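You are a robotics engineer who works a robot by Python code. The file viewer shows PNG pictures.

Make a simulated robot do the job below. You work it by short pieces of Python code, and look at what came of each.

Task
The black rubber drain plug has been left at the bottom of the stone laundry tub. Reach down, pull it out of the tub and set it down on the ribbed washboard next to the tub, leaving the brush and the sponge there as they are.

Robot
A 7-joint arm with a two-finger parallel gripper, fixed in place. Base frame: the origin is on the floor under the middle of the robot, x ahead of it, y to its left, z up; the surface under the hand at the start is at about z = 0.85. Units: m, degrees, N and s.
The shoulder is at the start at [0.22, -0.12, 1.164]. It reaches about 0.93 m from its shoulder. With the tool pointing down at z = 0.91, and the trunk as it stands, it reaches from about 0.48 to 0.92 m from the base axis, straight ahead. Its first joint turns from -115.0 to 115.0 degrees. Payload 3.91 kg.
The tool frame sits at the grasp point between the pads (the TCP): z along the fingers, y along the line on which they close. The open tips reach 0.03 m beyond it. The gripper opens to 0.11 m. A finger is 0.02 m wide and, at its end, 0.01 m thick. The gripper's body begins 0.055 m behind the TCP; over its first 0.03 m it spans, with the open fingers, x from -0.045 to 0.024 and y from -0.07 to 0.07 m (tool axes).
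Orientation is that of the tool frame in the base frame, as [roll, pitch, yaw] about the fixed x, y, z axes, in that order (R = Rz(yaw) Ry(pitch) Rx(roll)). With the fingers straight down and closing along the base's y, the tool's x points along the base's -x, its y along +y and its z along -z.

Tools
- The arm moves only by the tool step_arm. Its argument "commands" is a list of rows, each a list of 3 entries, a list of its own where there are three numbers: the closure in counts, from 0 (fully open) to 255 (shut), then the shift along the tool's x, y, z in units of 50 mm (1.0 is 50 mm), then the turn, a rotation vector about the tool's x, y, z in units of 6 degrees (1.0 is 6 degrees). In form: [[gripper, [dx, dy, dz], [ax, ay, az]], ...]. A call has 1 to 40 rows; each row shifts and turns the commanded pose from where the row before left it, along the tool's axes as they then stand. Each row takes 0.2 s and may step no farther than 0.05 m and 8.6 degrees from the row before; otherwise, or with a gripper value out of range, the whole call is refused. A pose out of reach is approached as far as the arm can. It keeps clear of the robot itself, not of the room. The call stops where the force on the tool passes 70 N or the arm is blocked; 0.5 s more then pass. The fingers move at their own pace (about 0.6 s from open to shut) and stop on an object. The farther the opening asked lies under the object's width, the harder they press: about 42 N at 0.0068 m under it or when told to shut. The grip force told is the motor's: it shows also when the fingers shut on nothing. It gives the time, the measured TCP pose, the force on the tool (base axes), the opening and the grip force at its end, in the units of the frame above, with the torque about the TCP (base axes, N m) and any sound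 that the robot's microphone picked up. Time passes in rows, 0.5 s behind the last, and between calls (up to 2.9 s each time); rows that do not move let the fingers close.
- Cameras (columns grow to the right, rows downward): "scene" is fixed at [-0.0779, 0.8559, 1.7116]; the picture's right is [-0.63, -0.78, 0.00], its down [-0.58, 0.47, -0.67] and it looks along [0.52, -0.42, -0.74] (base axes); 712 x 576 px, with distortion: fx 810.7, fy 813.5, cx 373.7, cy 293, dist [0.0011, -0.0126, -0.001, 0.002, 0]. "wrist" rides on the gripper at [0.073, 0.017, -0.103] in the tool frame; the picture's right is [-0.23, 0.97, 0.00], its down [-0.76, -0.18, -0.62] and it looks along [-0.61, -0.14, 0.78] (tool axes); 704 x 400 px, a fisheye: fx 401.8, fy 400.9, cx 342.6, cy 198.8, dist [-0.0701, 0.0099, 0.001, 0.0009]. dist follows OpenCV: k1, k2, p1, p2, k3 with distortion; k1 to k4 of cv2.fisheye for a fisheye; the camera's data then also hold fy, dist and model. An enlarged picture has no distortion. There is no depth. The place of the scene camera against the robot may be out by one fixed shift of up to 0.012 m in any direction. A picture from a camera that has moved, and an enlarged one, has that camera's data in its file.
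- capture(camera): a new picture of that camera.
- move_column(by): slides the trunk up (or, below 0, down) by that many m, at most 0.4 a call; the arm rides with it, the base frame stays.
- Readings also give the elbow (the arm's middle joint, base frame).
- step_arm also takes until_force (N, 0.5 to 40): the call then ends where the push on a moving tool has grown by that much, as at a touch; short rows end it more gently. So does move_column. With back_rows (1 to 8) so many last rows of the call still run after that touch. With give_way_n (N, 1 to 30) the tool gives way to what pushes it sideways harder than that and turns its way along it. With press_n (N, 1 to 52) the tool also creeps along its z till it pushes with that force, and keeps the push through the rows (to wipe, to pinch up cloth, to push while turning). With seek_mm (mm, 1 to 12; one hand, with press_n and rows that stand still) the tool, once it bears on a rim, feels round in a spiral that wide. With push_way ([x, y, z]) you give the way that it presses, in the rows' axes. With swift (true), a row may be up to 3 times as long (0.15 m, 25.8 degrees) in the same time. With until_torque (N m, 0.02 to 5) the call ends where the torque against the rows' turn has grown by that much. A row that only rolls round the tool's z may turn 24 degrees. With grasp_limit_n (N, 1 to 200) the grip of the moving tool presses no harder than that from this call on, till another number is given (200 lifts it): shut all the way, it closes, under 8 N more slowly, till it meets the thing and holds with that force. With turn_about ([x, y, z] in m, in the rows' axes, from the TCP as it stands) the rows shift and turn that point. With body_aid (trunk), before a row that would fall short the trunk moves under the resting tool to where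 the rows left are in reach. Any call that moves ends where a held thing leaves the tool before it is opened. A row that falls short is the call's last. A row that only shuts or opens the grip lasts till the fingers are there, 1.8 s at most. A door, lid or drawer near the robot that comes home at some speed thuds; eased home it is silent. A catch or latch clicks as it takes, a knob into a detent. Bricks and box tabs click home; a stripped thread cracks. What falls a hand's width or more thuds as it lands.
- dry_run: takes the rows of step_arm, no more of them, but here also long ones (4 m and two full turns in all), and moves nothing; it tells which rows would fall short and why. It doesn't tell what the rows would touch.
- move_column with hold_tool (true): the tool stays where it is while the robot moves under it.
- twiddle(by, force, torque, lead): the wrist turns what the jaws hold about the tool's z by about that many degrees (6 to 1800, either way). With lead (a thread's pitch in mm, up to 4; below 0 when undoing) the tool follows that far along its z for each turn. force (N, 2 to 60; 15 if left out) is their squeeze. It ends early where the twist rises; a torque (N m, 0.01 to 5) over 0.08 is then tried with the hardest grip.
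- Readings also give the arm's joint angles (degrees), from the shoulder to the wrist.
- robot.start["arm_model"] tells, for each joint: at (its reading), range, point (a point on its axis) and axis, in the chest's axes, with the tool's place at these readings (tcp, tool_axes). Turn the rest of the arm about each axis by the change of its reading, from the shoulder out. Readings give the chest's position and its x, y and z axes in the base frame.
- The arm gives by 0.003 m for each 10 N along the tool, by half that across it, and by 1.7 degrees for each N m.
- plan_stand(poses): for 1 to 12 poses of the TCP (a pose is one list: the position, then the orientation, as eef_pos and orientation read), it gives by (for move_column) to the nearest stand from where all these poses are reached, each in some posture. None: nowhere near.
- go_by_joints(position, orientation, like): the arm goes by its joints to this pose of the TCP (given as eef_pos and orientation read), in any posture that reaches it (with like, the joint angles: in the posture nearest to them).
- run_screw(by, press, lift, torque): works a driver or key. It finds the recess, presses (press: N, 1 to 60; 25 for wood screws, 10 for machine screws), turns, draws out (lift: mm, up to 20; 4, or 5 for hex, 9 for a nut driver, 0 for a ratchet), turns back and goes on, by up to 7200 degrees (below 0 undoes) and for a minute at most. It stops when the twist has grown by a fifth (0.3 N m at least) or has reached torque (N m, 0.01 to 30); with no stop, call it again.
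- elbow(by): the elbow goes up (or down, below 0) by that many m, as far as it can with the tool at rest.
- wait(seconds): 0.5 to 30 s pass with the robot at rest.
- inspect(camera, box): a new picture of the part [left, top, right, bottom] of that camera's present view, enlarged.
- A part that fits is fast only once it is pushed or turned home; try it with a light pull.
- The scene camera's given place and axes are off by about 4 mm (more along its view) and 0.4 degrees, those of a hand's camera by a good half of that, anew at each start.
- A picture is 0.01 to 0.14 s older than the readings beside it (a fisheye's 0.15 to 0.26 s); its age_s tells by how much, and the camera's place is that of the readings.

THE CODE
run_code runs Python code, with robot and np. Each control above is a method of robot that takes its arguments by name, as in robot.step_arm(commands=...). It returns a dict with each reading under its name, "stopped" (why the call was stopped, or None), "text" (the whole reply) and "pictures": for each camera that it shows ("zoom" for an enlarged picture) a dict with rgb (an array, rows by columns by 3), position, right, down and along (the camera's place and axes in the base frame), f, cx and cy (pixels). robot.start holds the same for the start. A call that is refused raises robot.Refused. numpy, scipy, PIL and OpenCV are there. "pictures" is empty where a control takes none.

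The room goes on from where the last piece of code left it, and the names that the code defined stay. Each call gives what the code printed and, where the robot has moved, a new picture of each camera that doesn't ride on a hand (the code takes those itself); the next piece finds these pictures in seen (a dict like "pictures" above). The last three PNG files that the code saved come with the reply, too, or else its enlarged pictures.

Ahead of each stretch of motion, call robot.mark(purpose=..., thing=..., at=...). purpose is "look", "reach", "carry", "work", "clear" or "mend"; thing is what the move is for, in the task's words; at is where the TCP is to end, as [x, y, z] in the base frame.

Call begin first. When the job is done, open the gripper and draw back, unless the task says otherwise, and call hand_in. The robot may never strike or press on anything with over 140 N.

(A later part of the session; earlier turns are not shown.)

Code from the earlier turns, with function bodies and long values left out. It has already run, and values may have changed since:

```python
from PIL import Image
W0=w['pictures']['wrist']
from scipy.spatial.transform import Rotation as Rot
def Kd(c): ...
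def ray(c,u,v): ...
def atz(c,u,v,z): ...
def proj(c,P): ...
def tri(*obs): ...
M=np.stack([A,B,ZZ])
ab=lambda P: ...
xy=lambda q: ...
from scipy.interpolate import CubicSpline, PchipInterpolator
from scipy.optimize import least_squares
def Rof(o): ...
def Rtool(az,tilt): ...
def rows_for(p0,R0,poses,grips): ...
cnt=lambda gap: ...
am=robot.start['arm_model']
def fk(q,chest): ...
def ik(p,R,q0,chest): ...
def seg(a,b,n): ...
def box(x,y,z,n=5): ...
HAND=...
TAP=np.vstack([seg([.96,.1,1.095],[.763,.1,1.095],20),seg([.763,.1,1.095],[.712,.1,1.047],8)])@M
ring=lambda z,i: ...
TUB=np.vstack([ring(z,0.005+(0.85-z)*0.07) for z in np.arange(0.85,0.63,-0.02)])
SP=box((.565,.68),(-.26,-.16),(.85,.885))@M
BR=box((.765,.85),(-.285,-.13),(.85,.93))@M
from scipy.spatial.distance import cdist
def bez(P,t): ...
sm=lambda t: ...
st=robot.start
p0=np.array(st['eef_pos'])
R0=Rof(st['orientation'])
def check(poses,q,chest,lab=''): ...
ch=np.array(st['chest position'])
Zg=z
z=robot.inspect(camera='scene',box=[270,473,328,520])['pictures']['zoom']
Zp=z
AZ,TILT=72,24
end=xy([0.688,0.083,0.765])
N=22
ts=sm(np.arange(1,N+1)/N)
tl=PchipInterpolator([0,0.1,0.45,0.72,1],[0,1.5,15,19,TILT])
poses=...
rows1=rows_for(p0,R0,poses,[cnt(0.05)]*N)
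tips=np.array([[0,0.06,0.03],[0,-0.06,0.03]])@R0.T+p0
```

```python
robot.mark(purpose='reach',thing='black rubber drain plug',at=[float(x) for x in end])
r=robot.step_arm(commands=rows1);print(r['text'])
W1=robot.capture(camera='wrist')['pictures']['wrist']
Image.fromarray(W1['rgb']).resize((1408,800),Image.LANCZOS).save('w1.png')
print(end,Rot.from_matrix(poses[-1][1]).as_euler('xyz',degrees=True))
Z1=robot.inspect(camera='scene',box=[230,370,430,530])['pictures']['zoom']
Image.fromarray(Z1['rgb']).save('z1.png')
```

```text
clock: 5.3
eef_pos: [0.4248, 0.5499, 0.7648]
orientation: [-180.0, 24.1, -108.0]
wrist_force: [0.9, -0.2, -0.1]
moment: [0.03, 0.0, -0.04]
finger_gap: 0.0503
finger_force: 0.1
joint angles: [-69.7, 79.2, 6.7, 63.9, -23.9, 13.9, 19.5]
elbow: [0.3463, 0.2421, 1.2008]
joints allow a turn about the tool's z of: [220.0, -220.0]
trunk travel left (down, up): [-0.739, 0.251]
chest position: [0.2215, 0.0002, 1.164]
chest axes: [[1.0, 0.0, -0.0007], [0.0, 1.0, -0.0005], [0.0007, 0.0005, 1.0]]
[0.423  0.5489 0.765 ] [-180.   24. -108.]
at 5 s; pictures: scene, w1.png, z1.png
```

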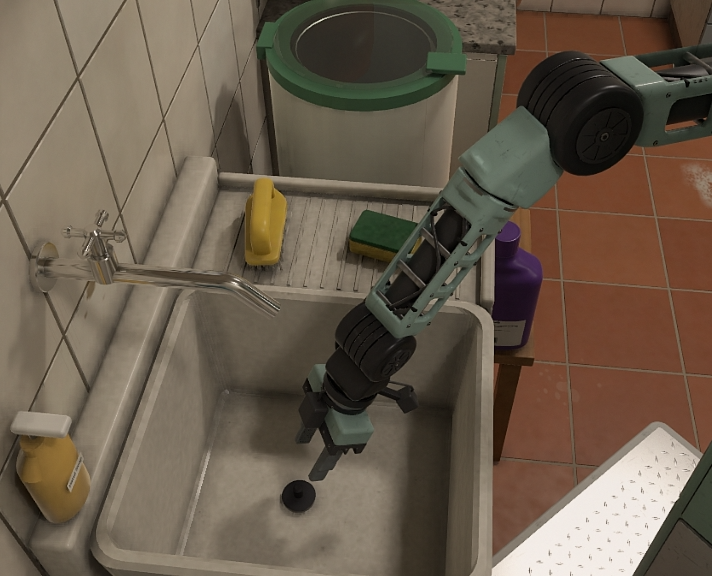

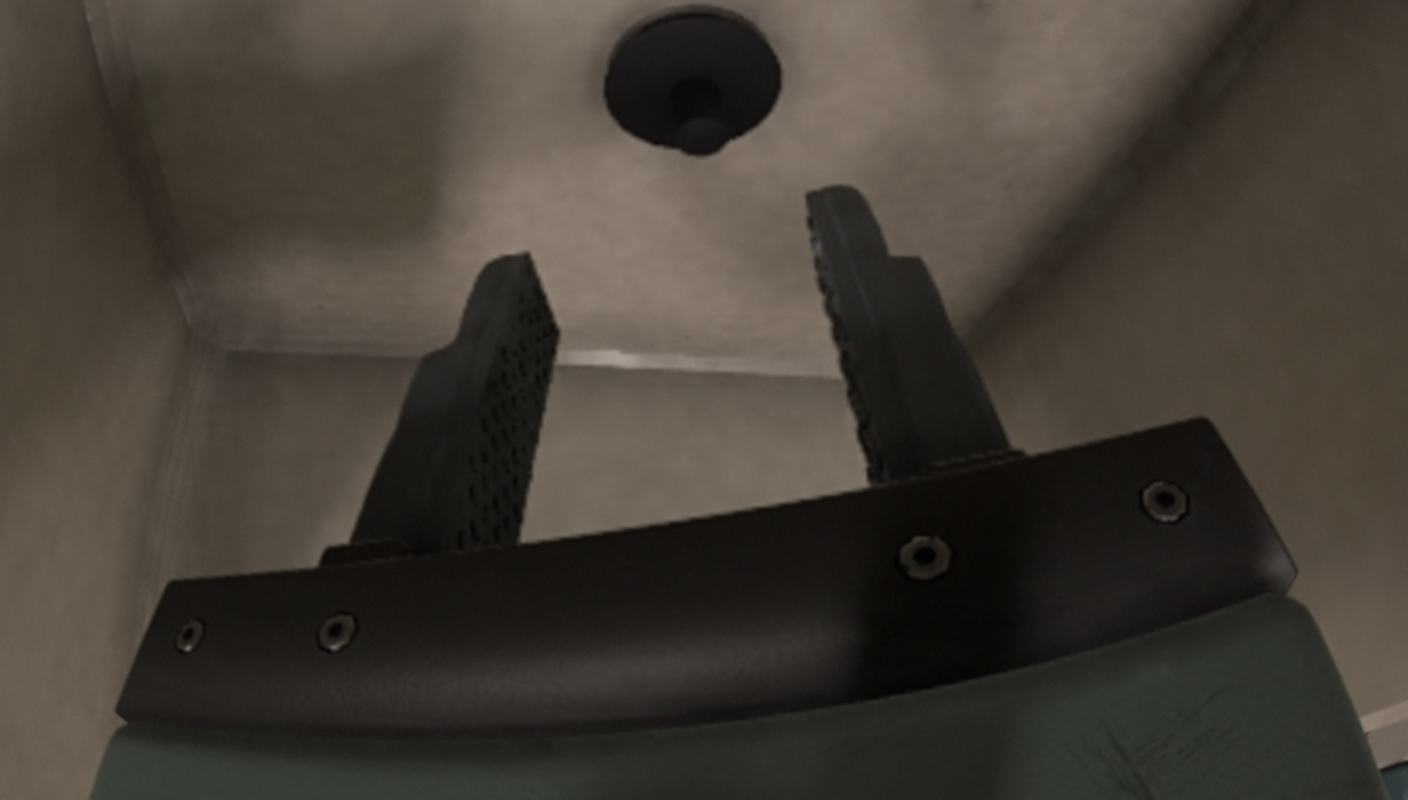

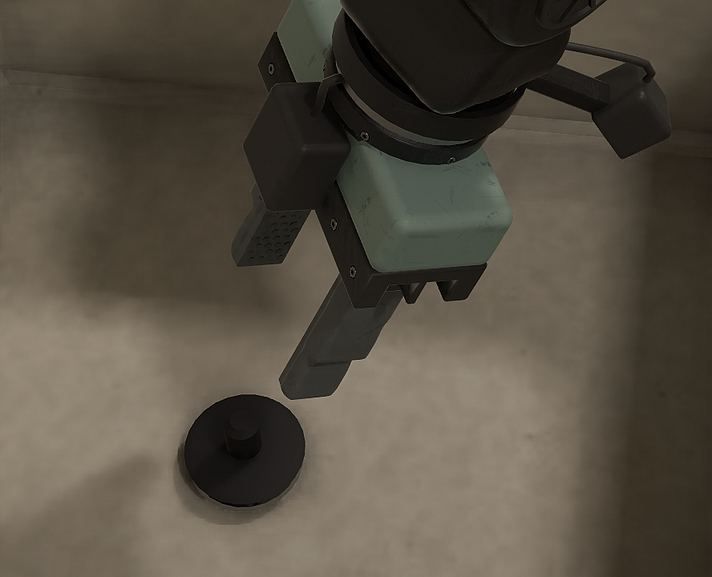

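```python
p1=np.array(r['eef_pos']);R1=Rof(r['orientation'])
Zw=robot.inspect(camera='wrist',box=[240,0,450,140])['pictures']['zoom']
im=(255*(Zw['rgb']/255.)**0.5).astype(np.uint8);print(im.shape)
Image.fromarray(im).resize((im.shape[1]*2,im.shape[0]*2),Image.LANCZOS).save('zw.png')
g=r['finger_gap']/2
c=np.array([[.01,g,.03],[-.01,g,.03],[.01,-g,.03],[-.01,-g,.03]])@R1.T+p1
print('wrist x2',proj(W1,c)*2+.5,'scene',proj(Z1,c),'zw',proj(Zw,c)*2+.5)
print('knob top',tri((Zp,338,174),(W1,350.5,67.5)))
print('disc',tri((Zp,352,275),(W1,346,40.5)))
print('floor corner',tri((Zc,245,236),(W1,103,168)))
```

```text
(704, 704, 3)
wrist x2 [[807.3172 203.7995]
 [822.4549 294.4261]
 [544.2324 257.7426]
 [575.0819 341.5325]] scene [[324.7382 357.8278]
 [277.8837 362.1708]
 [284.2665 251.5795]
 [238.3487 254.8134]] zw [[1053.1496  959.8518]
 [1092.5626 1238.0767]
 [ 264.4534 1126.2278]
 [ 361.6993 1379.6267]]
knob top (array([0.4302, 0.5857, 0.6748]), [0.001, 0.001])
disc (array([0.4302, 0.5859, 0.651 ]), [0.0012, 0.0012])
floor corner (array([0.6473, 0.5681, 0.6544]), [0.0056, 0.0056])
at 5 s; pictures: zw.png
```

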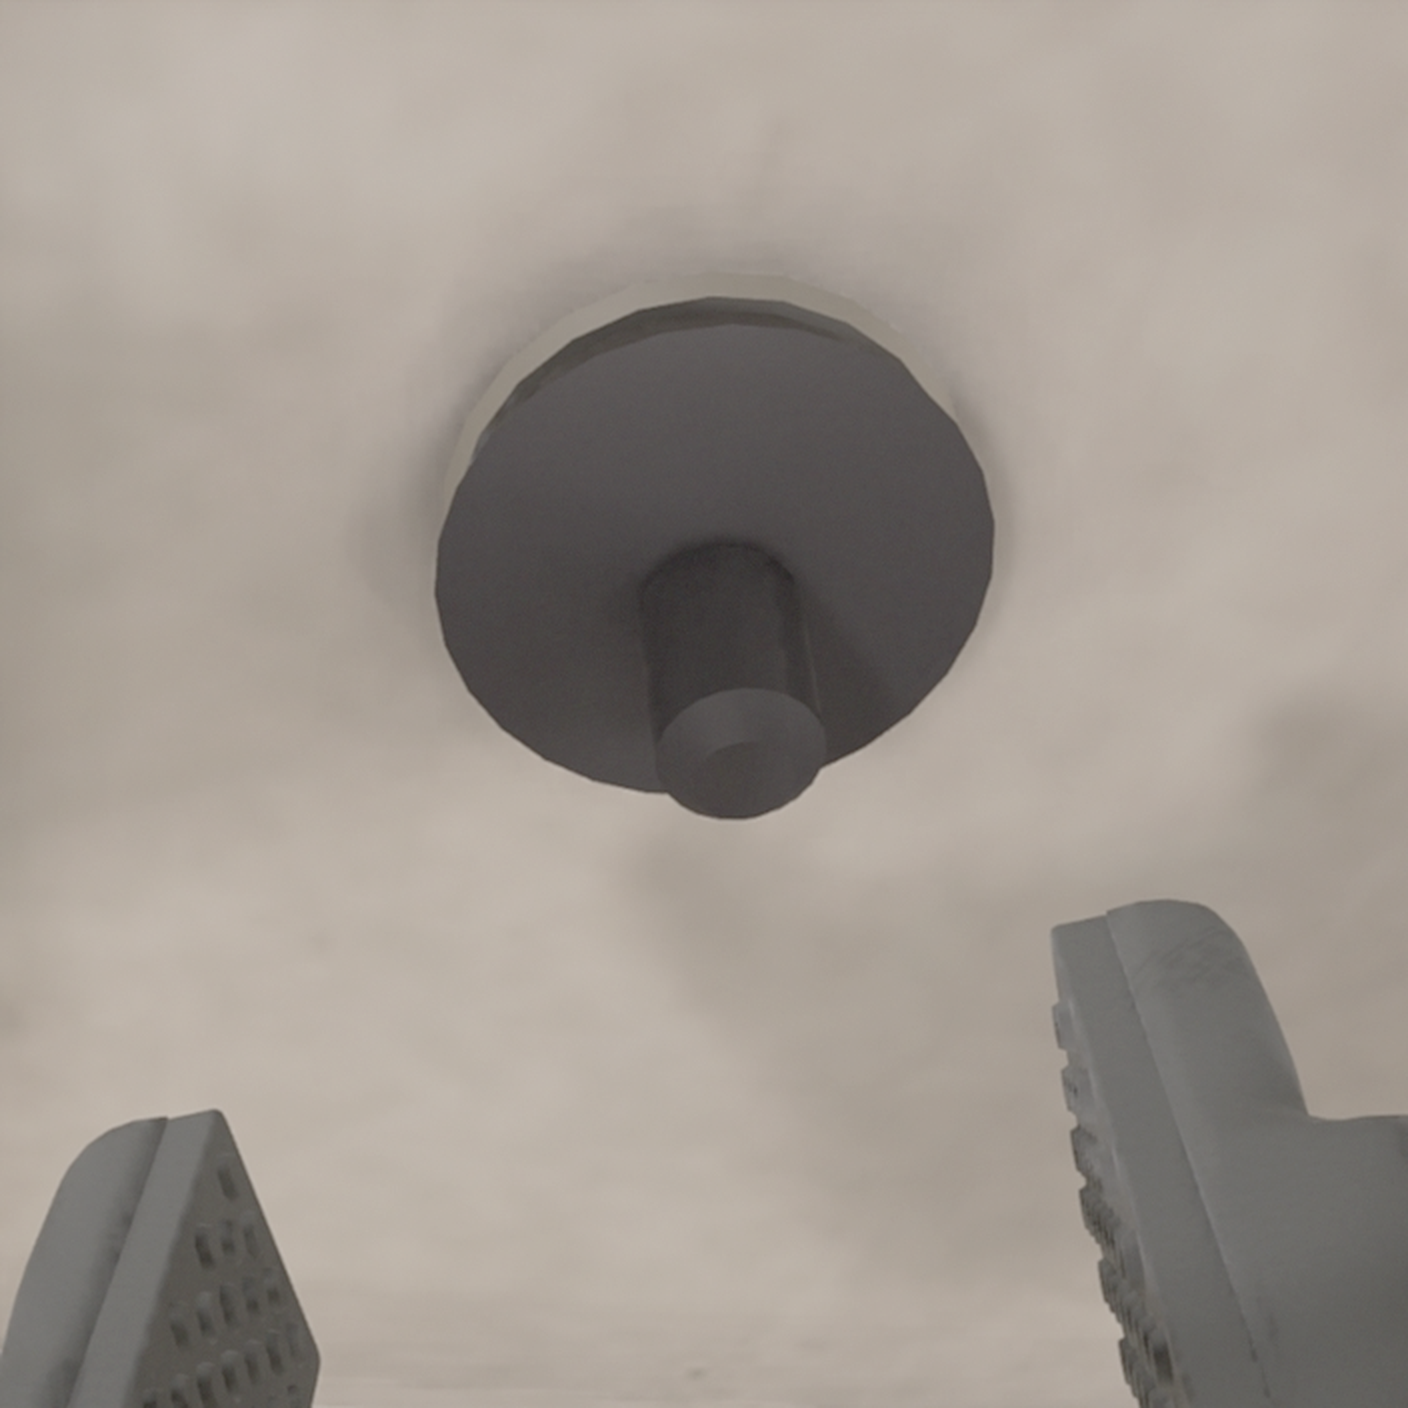

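```python
def shifted(c,P,obs):
    # translate camera so that points P project to obs
    def f(t):
        d=dict(c);d['position']=np.array(c['position'])+t[0]*np.array(c['right'])+t[1]*np.array(c['down'])
        return (proj(d,P)-obs).ravel()
    s=least_squares(f,[0,0],x_scale=1e-3);t=s.x
    print('shift',t,'res',s.fun.round(1));return t[0]*np.array(c['right'])+t[1]*np.array(c['down'])
g2=g+0.0013
c=np.array([[.01,g2,.03],[-.01,g2,.03],[.01,-g2,.03],[-.01,-g2,.03]])@R1.T+p1
tw=shifted(Zw,c[[0,2,3]],np.array([[1053,927],[217,1109],[320,1360]])/2)
tsn=shifted(Z1,c[[2,3]],np.array([[283,263],[237,266]]))
def mv(c,t):d=dict(c);d['position']=np.array(c['position'])+t;return d
for k in [0,1]:
    Zw2=mv(Zw,tw*k);Zp2=mv(Zp,tsn*k)
    print('top',tri((Zp2,338,174),(Zw2,372,389)),'shoulder',tri((Zp2,340,187),(Zw2,370,376.5)))
    ew=np.array([(436,590),(443,645),(470,693),(548,760),(640,791),(870,743),(945,676),(990,575),(993,520),(955,420),(860,343),(740,324),(620,345),(530,395),(460,485)])/2
    es=np.array([(144,290),(160,215),(220,137),(300,96),(385,86),(470,116),(535,180),(560,260),(545,335),(485,415),(405,455),(320,465),(235,437),(168,370)])
    def f(x):
        return np.r_[[np.linalg.norm(atz(Zw2,*e,x[2])[:2]-x[:2])-x[3] for e in ew],[np.linalg.norm(atz(Zp2,*e,x[2])[:2]-x[:2])-x[3] for e in es]]
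    s=least_squares(f,[.43,.585,.65,.025]);print(s.x,np.abs(s.fun).max())
    def f(x):
        return np.r_[[np.linalg.norm(atz(Zw2,*e,x[2])[:2]-x[:2])-x[3] for e in ew],[np.linalg.norm(atz(Zp2,*e,x[2])[:2]-x[4:])-x[3] for e in es]]
    s=least_squares(f,[.43,.585,.65,.025,.43,.585]);print('size only',s.x,np.abs(s.fun).max())
```

```text
shift [0.0015 0.0015] res [-2.1  1.3  1.8 -1.6  0.5  0.2]
shift [ 0.0001 -0.0055] res [-0.1 -0.2  0.1  0.2]
top (array([0.4295, 0.5865, 0.6778]), [0.0017, 0.0017]) shoulder (array([0.4295, 0.5865, 0.6748]), [0.0017, 0.0017])
[0.4297 0.5866 0.6538 0.0248] 0.0023737562304489146
size only [0.4287 0.5809 0.6618 0.0241 0.4239 0.5885] 0.0003313131839970569
top (array([0.4291, 0.5845, 0.6839]), [0.0004, 0.0004]) shoulder (array([0.4291, 0.5846, 0.681 ]), [0.0003, 0.0003])
[0.4291 0.5845 0.6605 0.0244] 0.0007718078201497842
size only [0.428  0.5825 0.6629 0.0242 0.4283 0.5852] 0.00033213120929528883
at 5 s; pictures: none, as the robot has not moved
```

```python
Rg=Rtool(AZ,TILT);rad=np.array([np.cos(np.radians(AZ)),np.sin(np.radians(AZ)),0])
knob=np.array([0.4288,0.584,0.661])
pg=knob+[0,0,0.007]+0.003*rad-0.03*Rg[:,2]
N=8
poses=[(p1+(pg-p1)*t,Rg) for t in sm(np.arange(1,N+1)/N)]
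rows=rows_for(p1,R1,poses,[cnt(0.04)]*N)
print(pg,robot.dry_run(commands=rows)['text'])
robot.mark(purpose='reach',thing='black rubber drain plug',at=[float(x) for x in pg])
r=robot.step_arm(commands=rows);print(r['text'])
p2=np.array(r['eef_pos']);R2=Rof(r['orientation'])
def zoom(cam,box,name,gam=0.6):
    z=robot.inspect(camera=cam,box=box)['pictures']['zoom']
    Image.fromarray((255*(z['rgb']/255.)**gam).astype(np.uint8)).save(name);return z
Zw2=zoom('wrist',[220,10,460,250],'zw2.png')
Z2=zoom('scene',[250,440,370,537],'z2.png')
print(proj(mv(Zw2,tw),[knob,knob+[0,0,.023]]))
```

```text
[0.426  0.5752 0.6954] every row is in reach
clock: 7.4
eef_pos: [0.4246, 0.5753, 0.6957]
orientation: [-180.0, 24.1, -108.0]
wrist_force: [-0.7, 0.3, -0.7]
moment: [0.01, 0.0, -0.01]
finger_gap: 0.0403
finger_force: 0.1
joint angles: [-70.1, 93.9, 10.1, 42.6, -23.6, 20.7, 15.5]
elbow: [0.3423, 0.2359, 1.1009]
joints allow a turn about the tool's z of: [200.0, -210.0]
trunk travel left (down, up): [-0.739, 0.251]
chest position: [0.2215, 0.0003, 1.164]
chest axes: [[1.0, 0.0, -0.0007], [0.0, 1.0, -0.0005], [0.0007, 0.0005, 1.0]]
[[340.0692 338.5858]
 [353.8415 468.4099]]
at 7 s; pictures: scene, zw2.png, z2.png
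```

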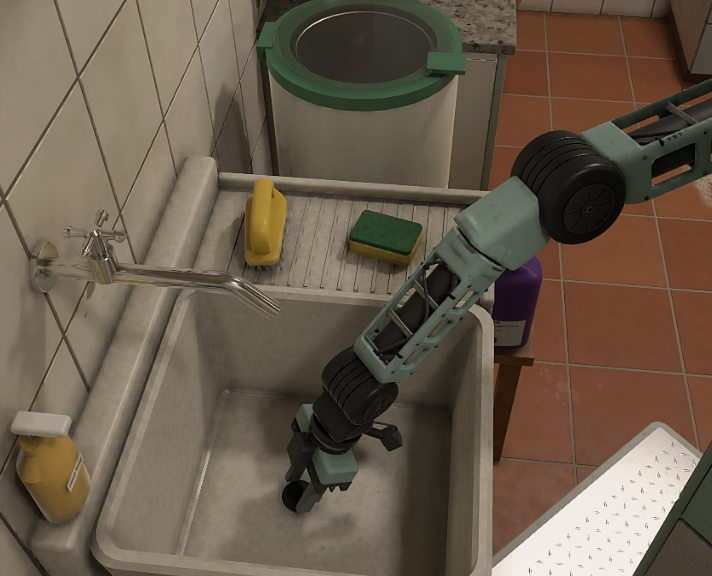

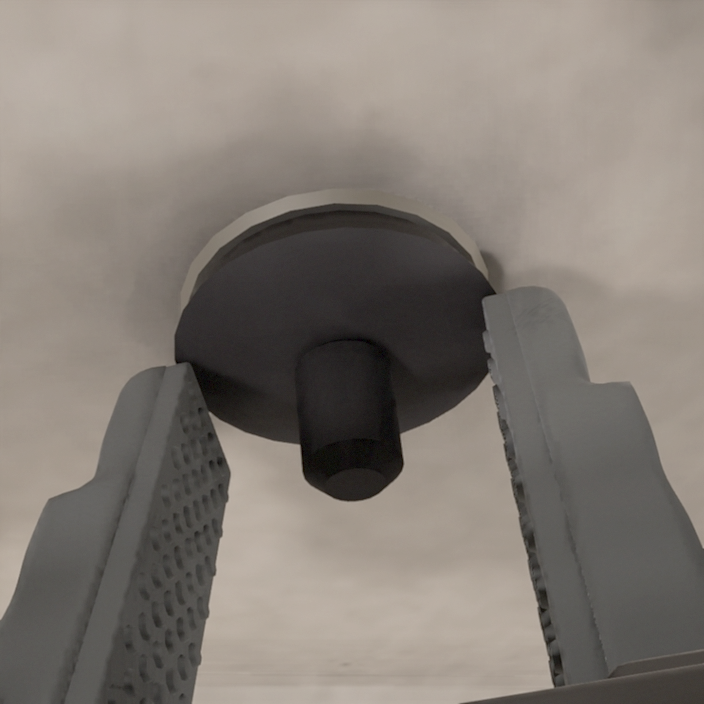

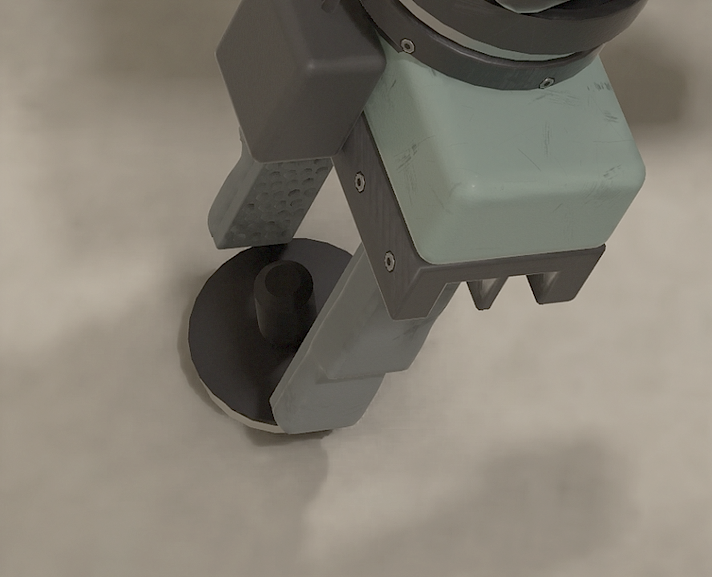

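```python
robot.mark(purpose='reach',thing='black rubber drain plug',at=[float(x) for x in p2])
r=robot.step_arm(commands=[[255,[0,0,0],[0,0,0]]],grasp_limit_n=25);print(r['text'])
p3=np.array(r['eef_pos']);R3=Rof(r['orientation'])
Zw3=zoom('wrist',[220,10,460,250],'zw3.png')
loc=R3.T@(knob-p3);print(loc)
AZ2=48;Rp=Rtool(AZ2,TILT)
tgt=xy([0.720,-0.215,0.853+0.011])
pp=tgt-Rp@loc;above=pp+[0,0,0.035]
HAND=np.vstack([box((-.01,.01),(-.035,.035),(-.055,.03)),box((-.05,.024),(-.07,.07),(-.11,-.055)),box((.05,.10),(-.005,.04),(-.14,-.085))])
N=28
ctrl=[p3,p3+[0,0,0.11],xy([0.60,0.06,0.88]),xy([0.60,0.03,1.04]),xy([0.69,-0.17,1.02]),above+[0,0,0.06],above]
tt=np.linspace(0,1,400);cur=np.array([bez(ctrl,t) for t in tt]);L=np.r_[0,np.cumsum(np.linalg.norm(np.diff(cur,axis=0),axis=1))]
ts=np.interp(sm(np.arange(1,N+1)/N)*L[-1],L,tt)
poses=[(bez(ctrl,t),Rtool(AZ+(AZ2-AZ)*sm((t-0.25)/0.6),TILT)) for t in ts]
check(poses,np.array(r['joint angles']),ch)
print([ab(p+R@loc-[0,0,0.011]) for p,R in poses[12:]])
rows2=rows_for(p3,R3,poses,[255]*N)
print(max(np.linalg.norm(x[1]) for x in rows2),robot.dry_run(commands=rows2)['text'])
```

```text
clock: 9.2
eef_pos: [0.4248, 0.5758, 0.6962]
orientation: [179.9, 24.1, -107.9]
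wrist_force: [0.0, 0.2, 1.9]
mean force: [0.14, 0.0, 0.36]
moment: [0.03, -0.05, 0.0]
finger_gap: 0.0125
finger_force: 22.0
joint angles: [-69.9, 94.0, 10.4, 42.3, -23.5, 21.0, 15.2]
elbow: [0.3423, 0.2359, 1.1009]
joints allow a turn about the tool's z of: [200.0, -210.0]
trunk travel left (down, up): [-0.739, 0.251]
chest position: [0.2215, 0.0002, 1.164]
chest axes: [[1.0, 0.0, -0.0007], [0.0, 1.0, -0.0005], [0.0007, 0.0005, 1.0]]
[ 0.0061 -0.0013  0.0358]
 0 [0.7084 0.1006 0.6983] [-75.  94.  -4.  42.   6.  20.  -1.] 0.0 tap 0.215/0.107 tub 0.068/0.080 sponge 0.179/0.151 brush 0.169/0.177
 1 [0.7082 0.1005 0.7043] [-75.  93.  -4.  43.   7.  20.  -1.] 0.0 tap 0.209/0.103 tub 0.068/0.084 sponge 0.177/0.153 brush 0.168/0.177
 2 [0.7073 0.1002 0.7139] [-75.  91.  -4.  46.   7.  19.  -2.] 0.0 tap 0.199/0.096 tub 0.068/0.090 sponge 0.174/0.158 brush 0.166/0.177
 3 [0.7052 0.0993 0.7267] [-76.  88.  -4.  50.   7.  18.  -2.] 0.0 tap 0.187/0.088 tub 0.066/0.097 sponge 0.170/0.162 brush 0.164/0.177
 4 [0.7014 0.0977 0.7422] [-76.  85.  -4.  54.   8.  17.  -3.] 0.0 tap 0.171/0.080 tub 0.063/0.105 sponge 0.166/0.167 brush 0.162/0.177
 5 [0.6957 0.095  0.7599] [-76.  82.  -4.  59.   8.  16.  -3.] 0.0 tap 0.154/0.073 tub 0.059/0.107 sponge 0.163/0.171 brush 0.162/0.178
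 6 [0.6884 0.0911 0.7794] [-76.  78.  -4.  64.   9.  14.  -4.] 0.0 tap 0.136/0.067 tub 0.055/0.107 sponge 0.159/0.171 brush 0.162/0.178
 7 [0.6799 0.0857 0.8005] [-76.  74.  -4.  70.  10.  13.  -6.] 0.0 tap 0.117/0.064 tub 0.055/0.107 sponge 0.153/0.170 brush 0.161/0.178
 8 [0.6708 0.0786 0.8228] [-76.  69.  -4.  75.  12.  12.  -7.] 0.0 tap 0.100/0.066 tub 0.054/0.107 sponge 0.149/0.167 brush 0.159/0.177
 9 [0.6618 0.0694 0.8461] [-76.  65.  -4.  80.  13.  11.  -9.] 0.0 tap 0.086/0.067 tub 0.056/0.112 sponge 0.145/0.163 brush 0.154/0.175
 10 [0.6537 0.0576 0.8701] [-75.  61.  -4.  85.  14.  10. -11.] 0.0 tap 0.078/0.069 tub 0.068/0.121 sponge 0.138/0.161 brush 0.148/0.175
 11 [0.6472 0.0431 0.8941] [-75.  57.  -4.  89.  14.  10. -11.] 0.0 tap 0.076/0.072 tub 0.087/0.129 sponge 0.131/0.160 brush 0.141/0.175
 12 [0.6431 0.0256 0.9173] [-73.  53.  -4.  93.  12.  10.  -9.] 0.0 tap 0.075/0.078 tub 0.092/0.139 sponge 0.127/0.159 brush 0.137/0.176
 13 [0.6418 0.0051 0.9387] [-72.  50.  -4.  95.   9.  11.  -6.] 0.0 tap 0.073/0.090 tub 0.086/0.150 sponge 0.126/0.159 brush 0.135/0.176
 14 [ 0.6435 -0.018   0.9574] [-70.  47.  -4.  97.   7.  12.  -3.] 0.0 tap 0.071/0.105 tub 0.086/0.161 sponge 0.117/0.160 brush 0.124/0.175
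 15 [ 0.6478 -0.0428  0.9725] [-68.  45.  -4.  98.   5.  13.  -1.] 0.0 tap 0.079/0.122 tub 0.092/0.171 sponge 0.102/0.161 brush 0.107/0.172
 16 [ 0.6543 -0.0684  0.9838] [-65.  44.  -4.  99.   4.  14.   1.] 0.0 tap 0.095/0.141 tub 0.102/0.180 sponge 0.090/0.161 brush 0.093/0.169
 17 [ 0.6622 -0.0941  0.9911] [-63.  43.  -4.  99.   3.  15.   2.] 0.0 tap 0.115/0.159 tub 0.110/0.187 sponge 0.082/0.160 brush 0.085/0.165
 18 [ 0.671  -0.119   0.9947] [-60.  43.  -4.  98.   3.  16.   2.] 0.0 tap 0.137/0.177 tub 0.113/0.193 sponge 0.078/0.158 brush 0.082/0.161
 19 [ 0.68   -0.1425  0.9947] [-58.  43.  -4.  97.   3.  16.   2.] 0.0 tap 0.159/0.195 tub 0.115/0.197 sponge 0.078/0.156 brush 0.073/0.156
 20 [ 0.6888 -0.1638  0.9913] [-56.  44.  -4.  95.   4.  17.   1.] 0.0 tap 0.180/0.211 tub 0.117/0.199 sponge 0.076/0.152 brush 0.066/0.147
 21 [ 0.6967 -0.1824  0.9848] [-54.  46.  -4.  94.   5.  17.  -1.] 0.0 tap 0.198/0.225 tub 0.118/0.199 sponge 0.071/0.145 brush 0.056/0.138
 22 [ 0.7032 -0.1971  0.9752] [-52.  47.  -4.  93.   7.  16.  -4.] 0.0 tap 0.213/0.237 tub 0.118/0.196 sponge 0.064/0.136 brush 0.046/0.126
 23 [ 0.7077 -0.207   0.9635] [-51.  49.  -4.  92.   9.  16.  -7.] 0.0 tap 0.223/0.245 tub 0.116/0.190 sponge 0.056/0.124 brush 0.036/0.113
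 24 [ 0.71   -0.2119  0.9518] [-51.  50.  -4.  91.  11.  15.  -9.] 0.0 tap 0.229/0.249 tub 0.112/0.182 sponge 0.048/0.113 brush 0.032/0.103
 25 [ 0.7108 -0.2137  0.9423] [-51.  51.  -4.  91.  12.  14. -10.] 0.0 tap 0.230/0.251 tub 0.107/0.175 sponge 0.042/0.103 brush 0.033/0.095
 26 [ 0.711  -0.214   0.9363] [-51.  52.  -4.  91.  12.  14. -10.] 0.0 tap 0.231/0.251 tub 0.104/0.170 sponge 0.039/0.098 brush 0.031/0.091
 27 [ 0.711  -0.214   0.9342] [-51.  52.  -4.  91.  12.  13. -11.] 0.0 tap 0.231/0.252 tub 0.103/0.169 sponge 0.038/0.095 brush 0.031/0.089
[array([0.6519, 0.0279, 0.8711]), array([0.6507, 0.0071, 0.8925]), array([ 0.6524, -0.0164,  0.9112]), array([ 0.6568, -0.0416,  0.9263]), array([ 0.6633, -0.0677,  0.9376]), array([ 0.6713, -0.0939,  0.9449]), array([ 0.6801, -0.1192,  0.9485]), array([ 0.6891, -0.143 ,  0.9485]), array([ 0.6978, -0.1646,  0.9451]), array([ 0.7057, -0.1833,  0.9386]), array([ 0.7122, -0.198 ,  0.929 ]), array([ 0.7167, -0.2079,  0.9173]), array([ 0.719 , -0.2129,  0.9056]), array([ 0.7198, -0.2146,  0.8961]), array([ 0.72  , -0.215 ,  0.8901]), array([ 0.72 , -0.215,  0.888])]
0.5936122471782401 every row is in reach
at 9 s; pictures: scene, zw3.png
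```

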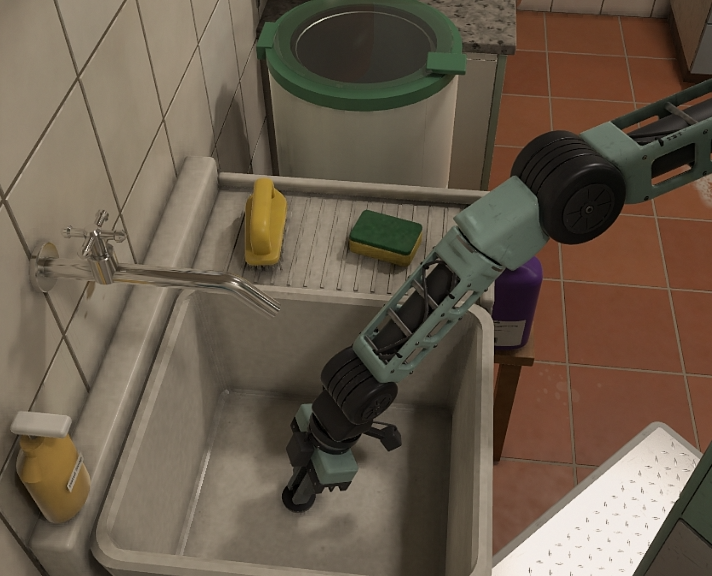

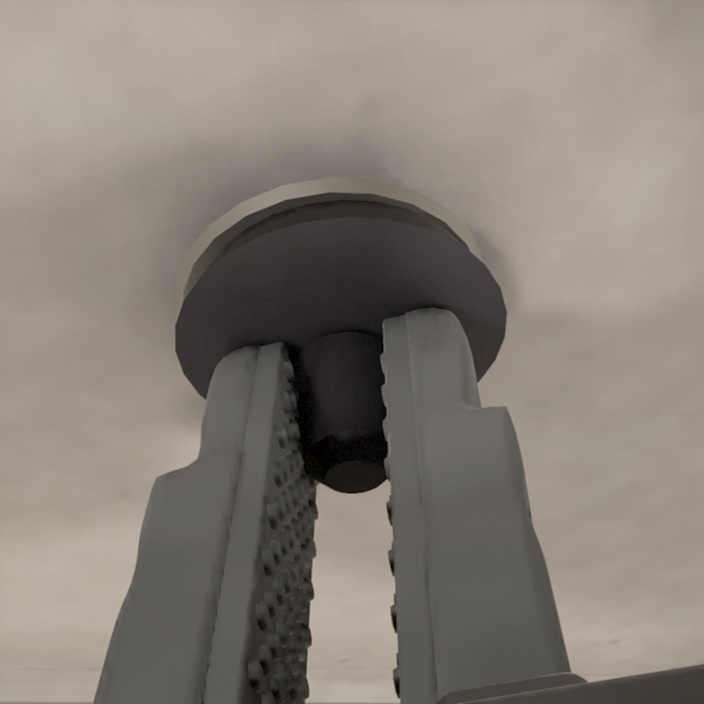

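```python
robot.mark(purpose='carry',thing='black rubber drain plug',at=[float(x) for x in pp])
r=robot.step_arm(commands=rows2);print(r['text'])
p4=np.array(r['eef_pos']);R4=Rof(r['orientation']);print(above,pp)
W4=robot.capture(camera='wrist')['pictures']['wrist']
Image.fromarray(W4['rgb']).resize((1408,800),Image.LANCZOS).save('w4.png')
Zw4=zoom('wrist',[220,10,460,250],'zw4.png')
Z4=zoom('scene',[230,150,430,312],'z4.png',0.8)
```

```text
clock: 15.3
eef_pos: [0.651, 0.3551, 0.9361]
orientation: [-180.0, 23.8, -132.3]
wrist_force: [-0.9, -0.8, -0.3]
moment: [-0.01, 0.01, -0.01]
finger_gap: 0.0124
finger_force: 25.0
joint angles: [-44.2, 51.9, 5.5, 91.1, -17.2, 13.7, 14.9]
elbow: [0.452, 0.1107, 1.3693]
joints allow a turn about the tool's z of: [230.0, -230.0]
trunk travel left (down, up): [-0.739, 0.251]
chest position: [0.2218, -0.0001, 1.1639]
chest axes: [[1.0, 0.0, -0.001], [0.0, 1.0, -0.0002], [0.001, 0.0002, 1.0]]
[0.651  0.3571 0.9342] [0.651  0.3571 0.8992]
at 15 s; pictures: scene, w4.png, zw4.png, z4.png
```

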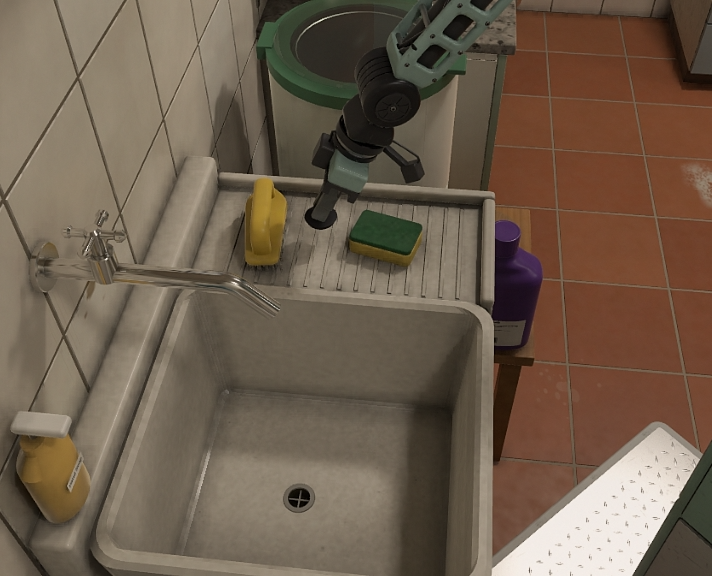

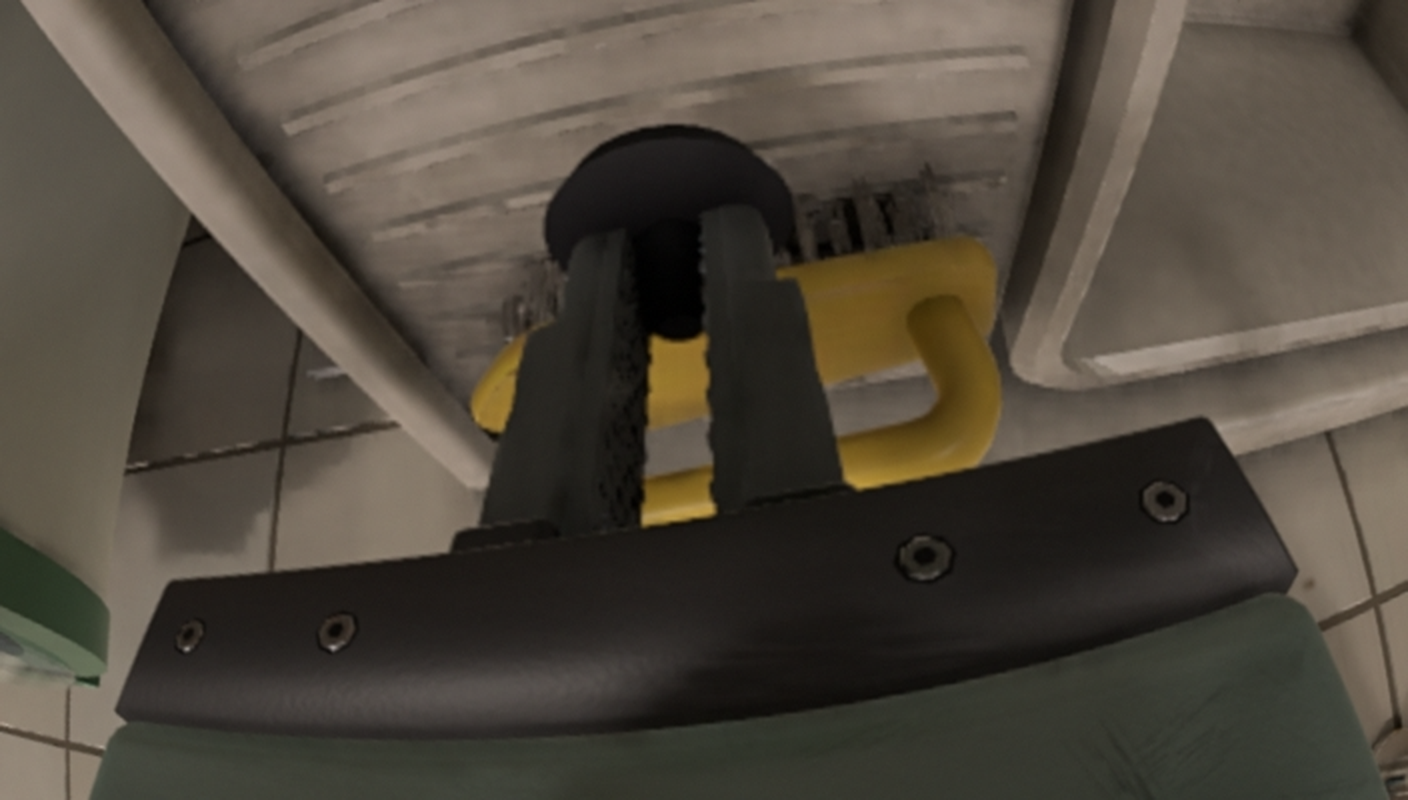

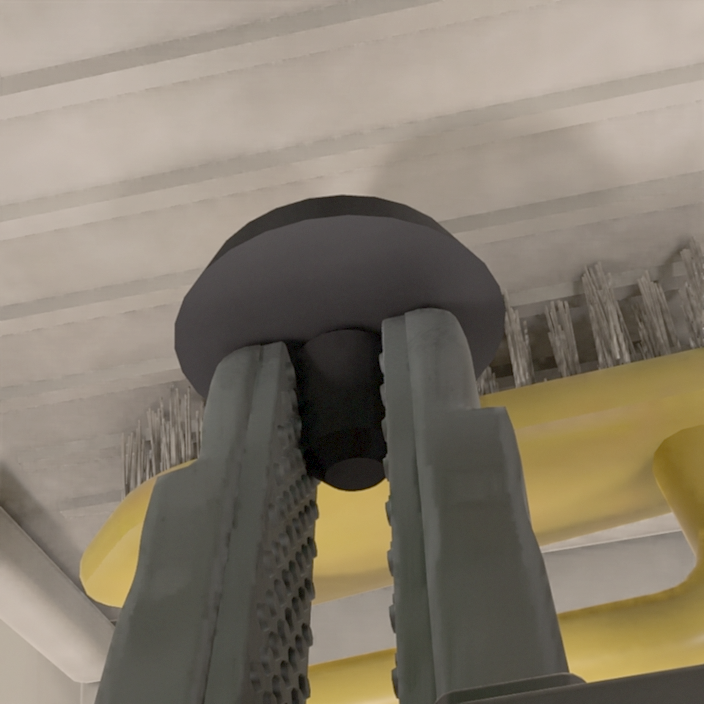

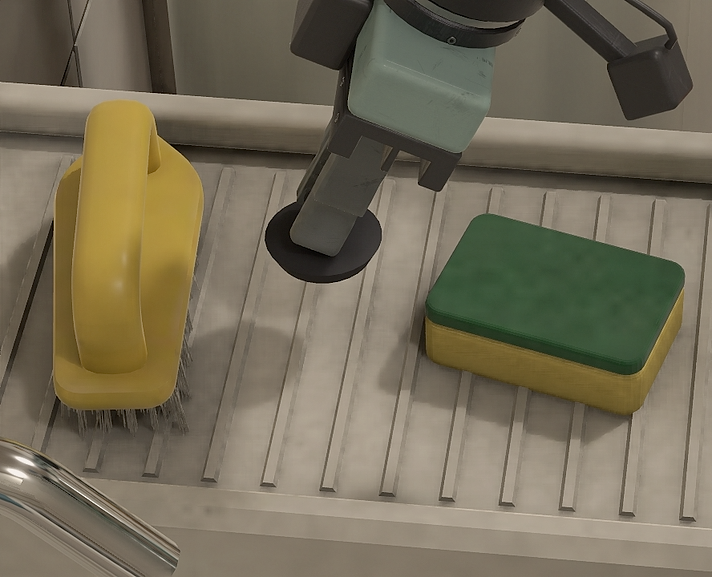

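```python
Zs=mv(Z4,tsn);Wc=mv(W4,tw)
for p in [(209,477),(268,482),(328,486),(388,491),(280,173),(228,169)]:
    print('rib',ab(atz(Zs,*p,0.854)))
for a,b in [((268,482),(1027/2,62/2)),((209,477),(1016/2,127/2)),((280,173),(326/2,190/2)),((228,169),(374/2,239/2))]:
    P,e=tri((Zs,*a),(Wc,*b));print(ab(P),e)
print('plug',ab(p4+R4@loc),ab(atz(Zs,323,234,0.901)),ab(tri((Zs,323,234),(mv(Zw4,tw),341,333))[0]))
```

```text
rib [ 0.7557 -0.125   0.854 ]
rib [ 0.7314 -0.1246  0.854 ]
rib [ 0.7069 -0.1248  0.854 ]
rib [ 0.6824 -0.1244  0.854 ]
rib [ 0.755  -0.3113  0.854 ]
rib [ 0.7787 -0.3117  0.854 ]
[ 0.7296 -0.1213  0.8564] [0.0015, 0.0015]
[ 0.7537 -0.1213  0.8564] [0.0017, 0.0017]
[ 0.7576 -0.332   0.8273] [0.0066, 0.0066]
[ 0.7803 -0.3242  0.8339] [0.007, 0.007]
plug [ 0.7185 -0.2164  0.9009] [ 0.7206 -0.2228  0.901 ] [ 0.7178 -0.2145  0.9051]
at 15 s; pictures: none, as the robot has not moved
```

```python
dz=np.cumsum([.005]*4+[.004,.003]+[.002]*11)
poses=[(p4-[0,0,d],Rp) for d in dz]
robot.mark(purpose='carry',thing='black rubber drain plug',at=[float(p4[0]),float(p4[1]),0.9])
r=robot.step_arm(commands=rows_for(p4,R4,poses,[255]*len(dz)),until_force=3);print(r['text'])
p5=np.array(r['eef_pos']);R5=Rof(r['orientation'])
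Zw5=zoom('wrist',[220,10,460,250],'zw5.png')
Z5=zoom('scene',[230,150,430,312],'z5.png',0.8)
```

```text
clock: 19.0
eef_pos: [0.65, 0.3564, 0.8921]
orientation: [-180.0, 23.9, -131.8]
wrist_force: [-0.1, 0.0, 0.0]
moment: [-0.01, 0.04, -0.02]
finger_gap: 0.0124
finger_force: 24.6
joint angles: [-45.0, 56.8, 4.3, 89.8, -17.4, 10.0, 15.0]
elbow: [0.4564, 0.1223, 1.3393]
joints allow a turn about the tool's z of: [230.0, -230.0]
trunk travel left (down, up): [-0.739, 0.251]
chest position: [0.2218, -0.0001, 1.1639]
chest axes: [[1.0, 0.0, -0.001], [0.0, 1.0, -0.0002], [0.001, 0.0002, 1.0]]
stopped in row 16: the force on the tool changed by as much as was asked; the commanded pose now lies on the row's line, as far along as the tool got
at 19 s; pictures: scene, zw5.png, z5.png
```

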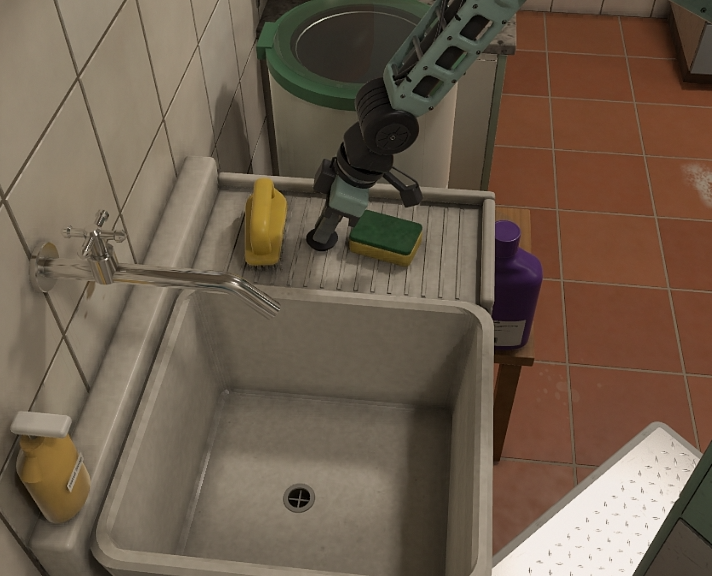

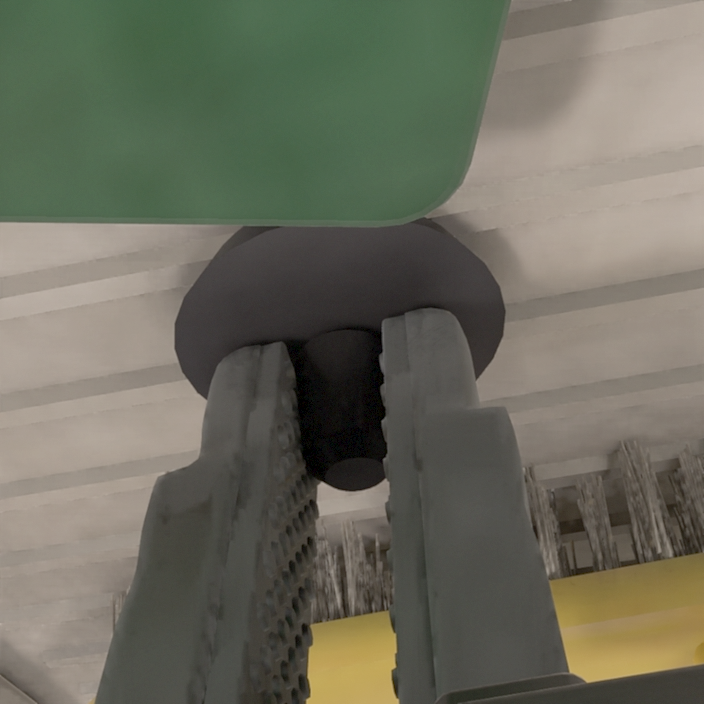

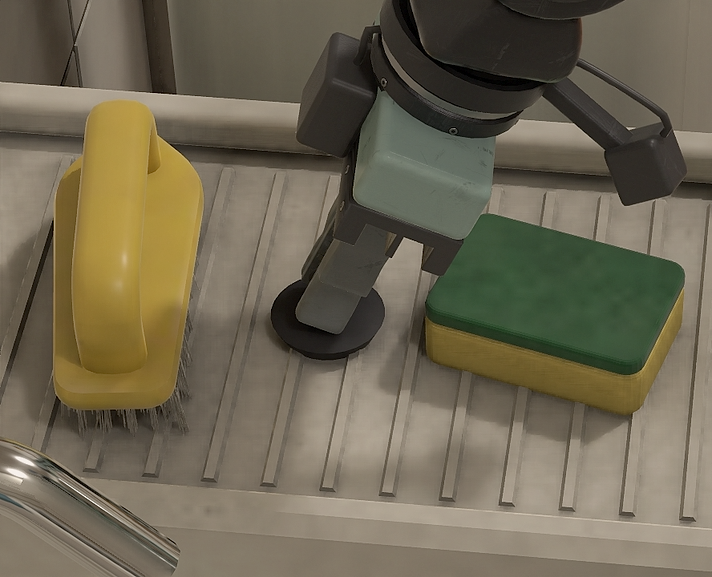

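```python
pe=p5+xy([-0.05,0,0.14])
N=8
poses=[(p5,R5)]+[(p5+(pe-p5)*t,R5) for t in sm(np.arange(1,N+1)/N)]
grips=[cnt(0.05)]*4+[0]*5
rows=rows_for(p5,R5,poses,grips);rows[0]=[int(cnt(0.05)),[0,0,0],[0,0,0]]
robot.mark(purpose='clear',thing='black rubber drain plug',at=[float(x) for x in pe])
r=robot.step_arm(commands=rows);print(r['text'])
Z6=zoom('scene',[230,150,430,312],'z6.png',0.8)
Z7=zoom('scene',[180,150,500,340],'z7.png',1)
W6=robot.capture(camera='wrist')['pictures']['wrist'];Image.fromarray(W6['rgb']).save('w6.png')
```

```text
clock: 21.8
eef_pos: [0.6149, 0.3194, 1.032]
orientation: [-179.8, 24.1, -131.9]
wrist_force: [0.5, -0.3, 0.1]
moment: [0.01, -0.01, -0.03]
finger_gap: 0.1102
finger_force: 0.0
joint angles: [-42.4, 36.2, 7.8, 102.8, -15.6, 17.8, 13.4]
elbow: [0.4039, 0.0565, 1.4504]
joints allow a turn about the tool's z of: [220.0, -230.0]
trunk travel left (down, up): [-0.739, 0.251]
chest position: [0.2217, -0.0002, 1.1639]
chest axes: [[1.0, 0.0, -0.0009], [0.0, 1.0, -0.0001], [0.0009, 0.0001, 1.0]]
at 22 s; pictures: scene, z6.png, z7.png, w6.png
```

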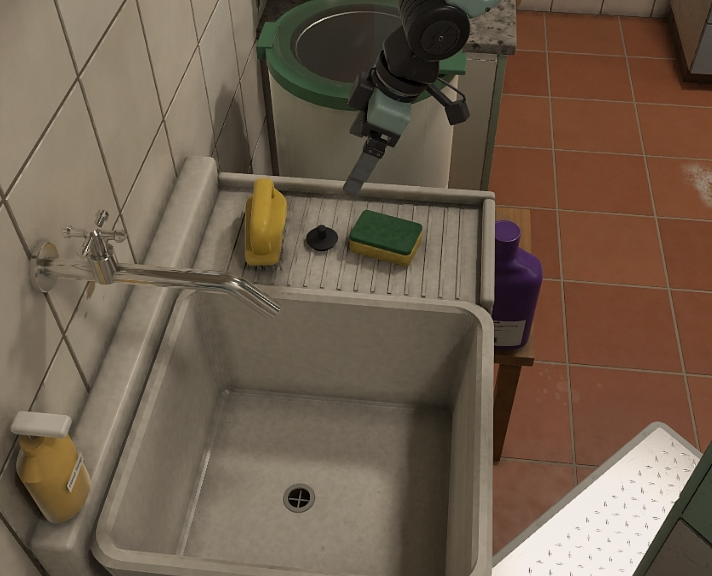

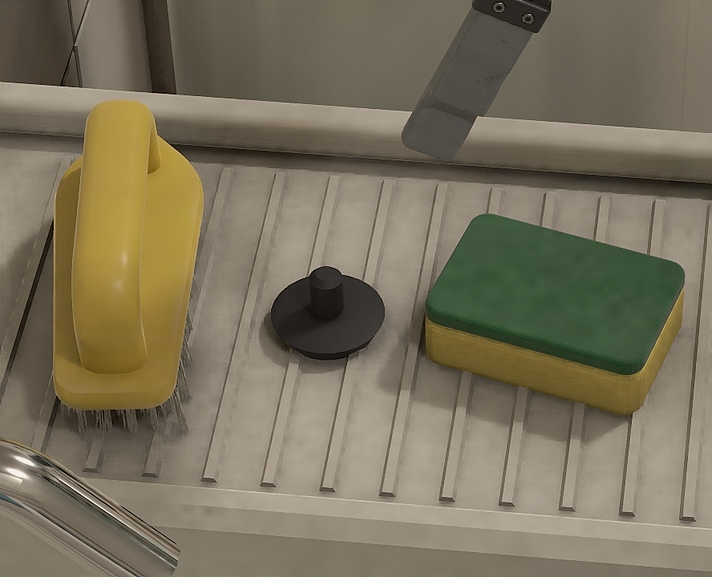

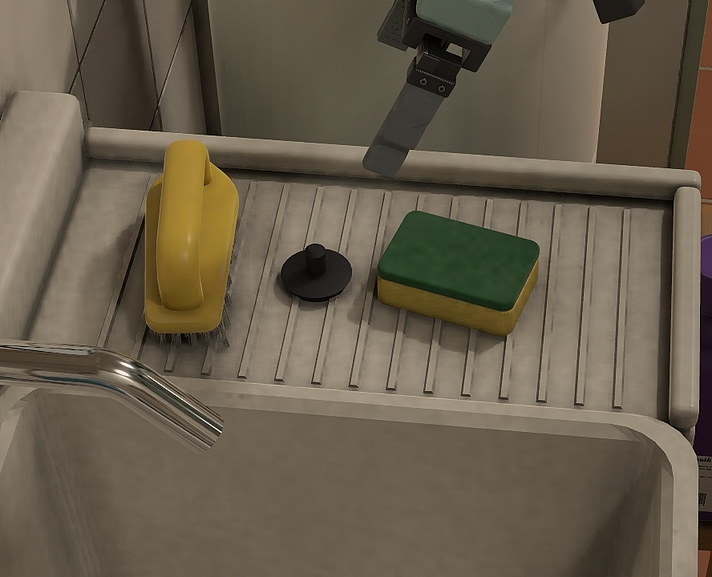

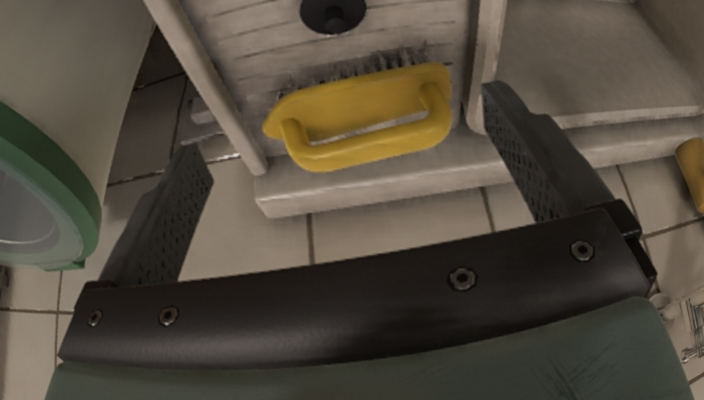

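Request:
hand_in()

```text
Handed in.
```

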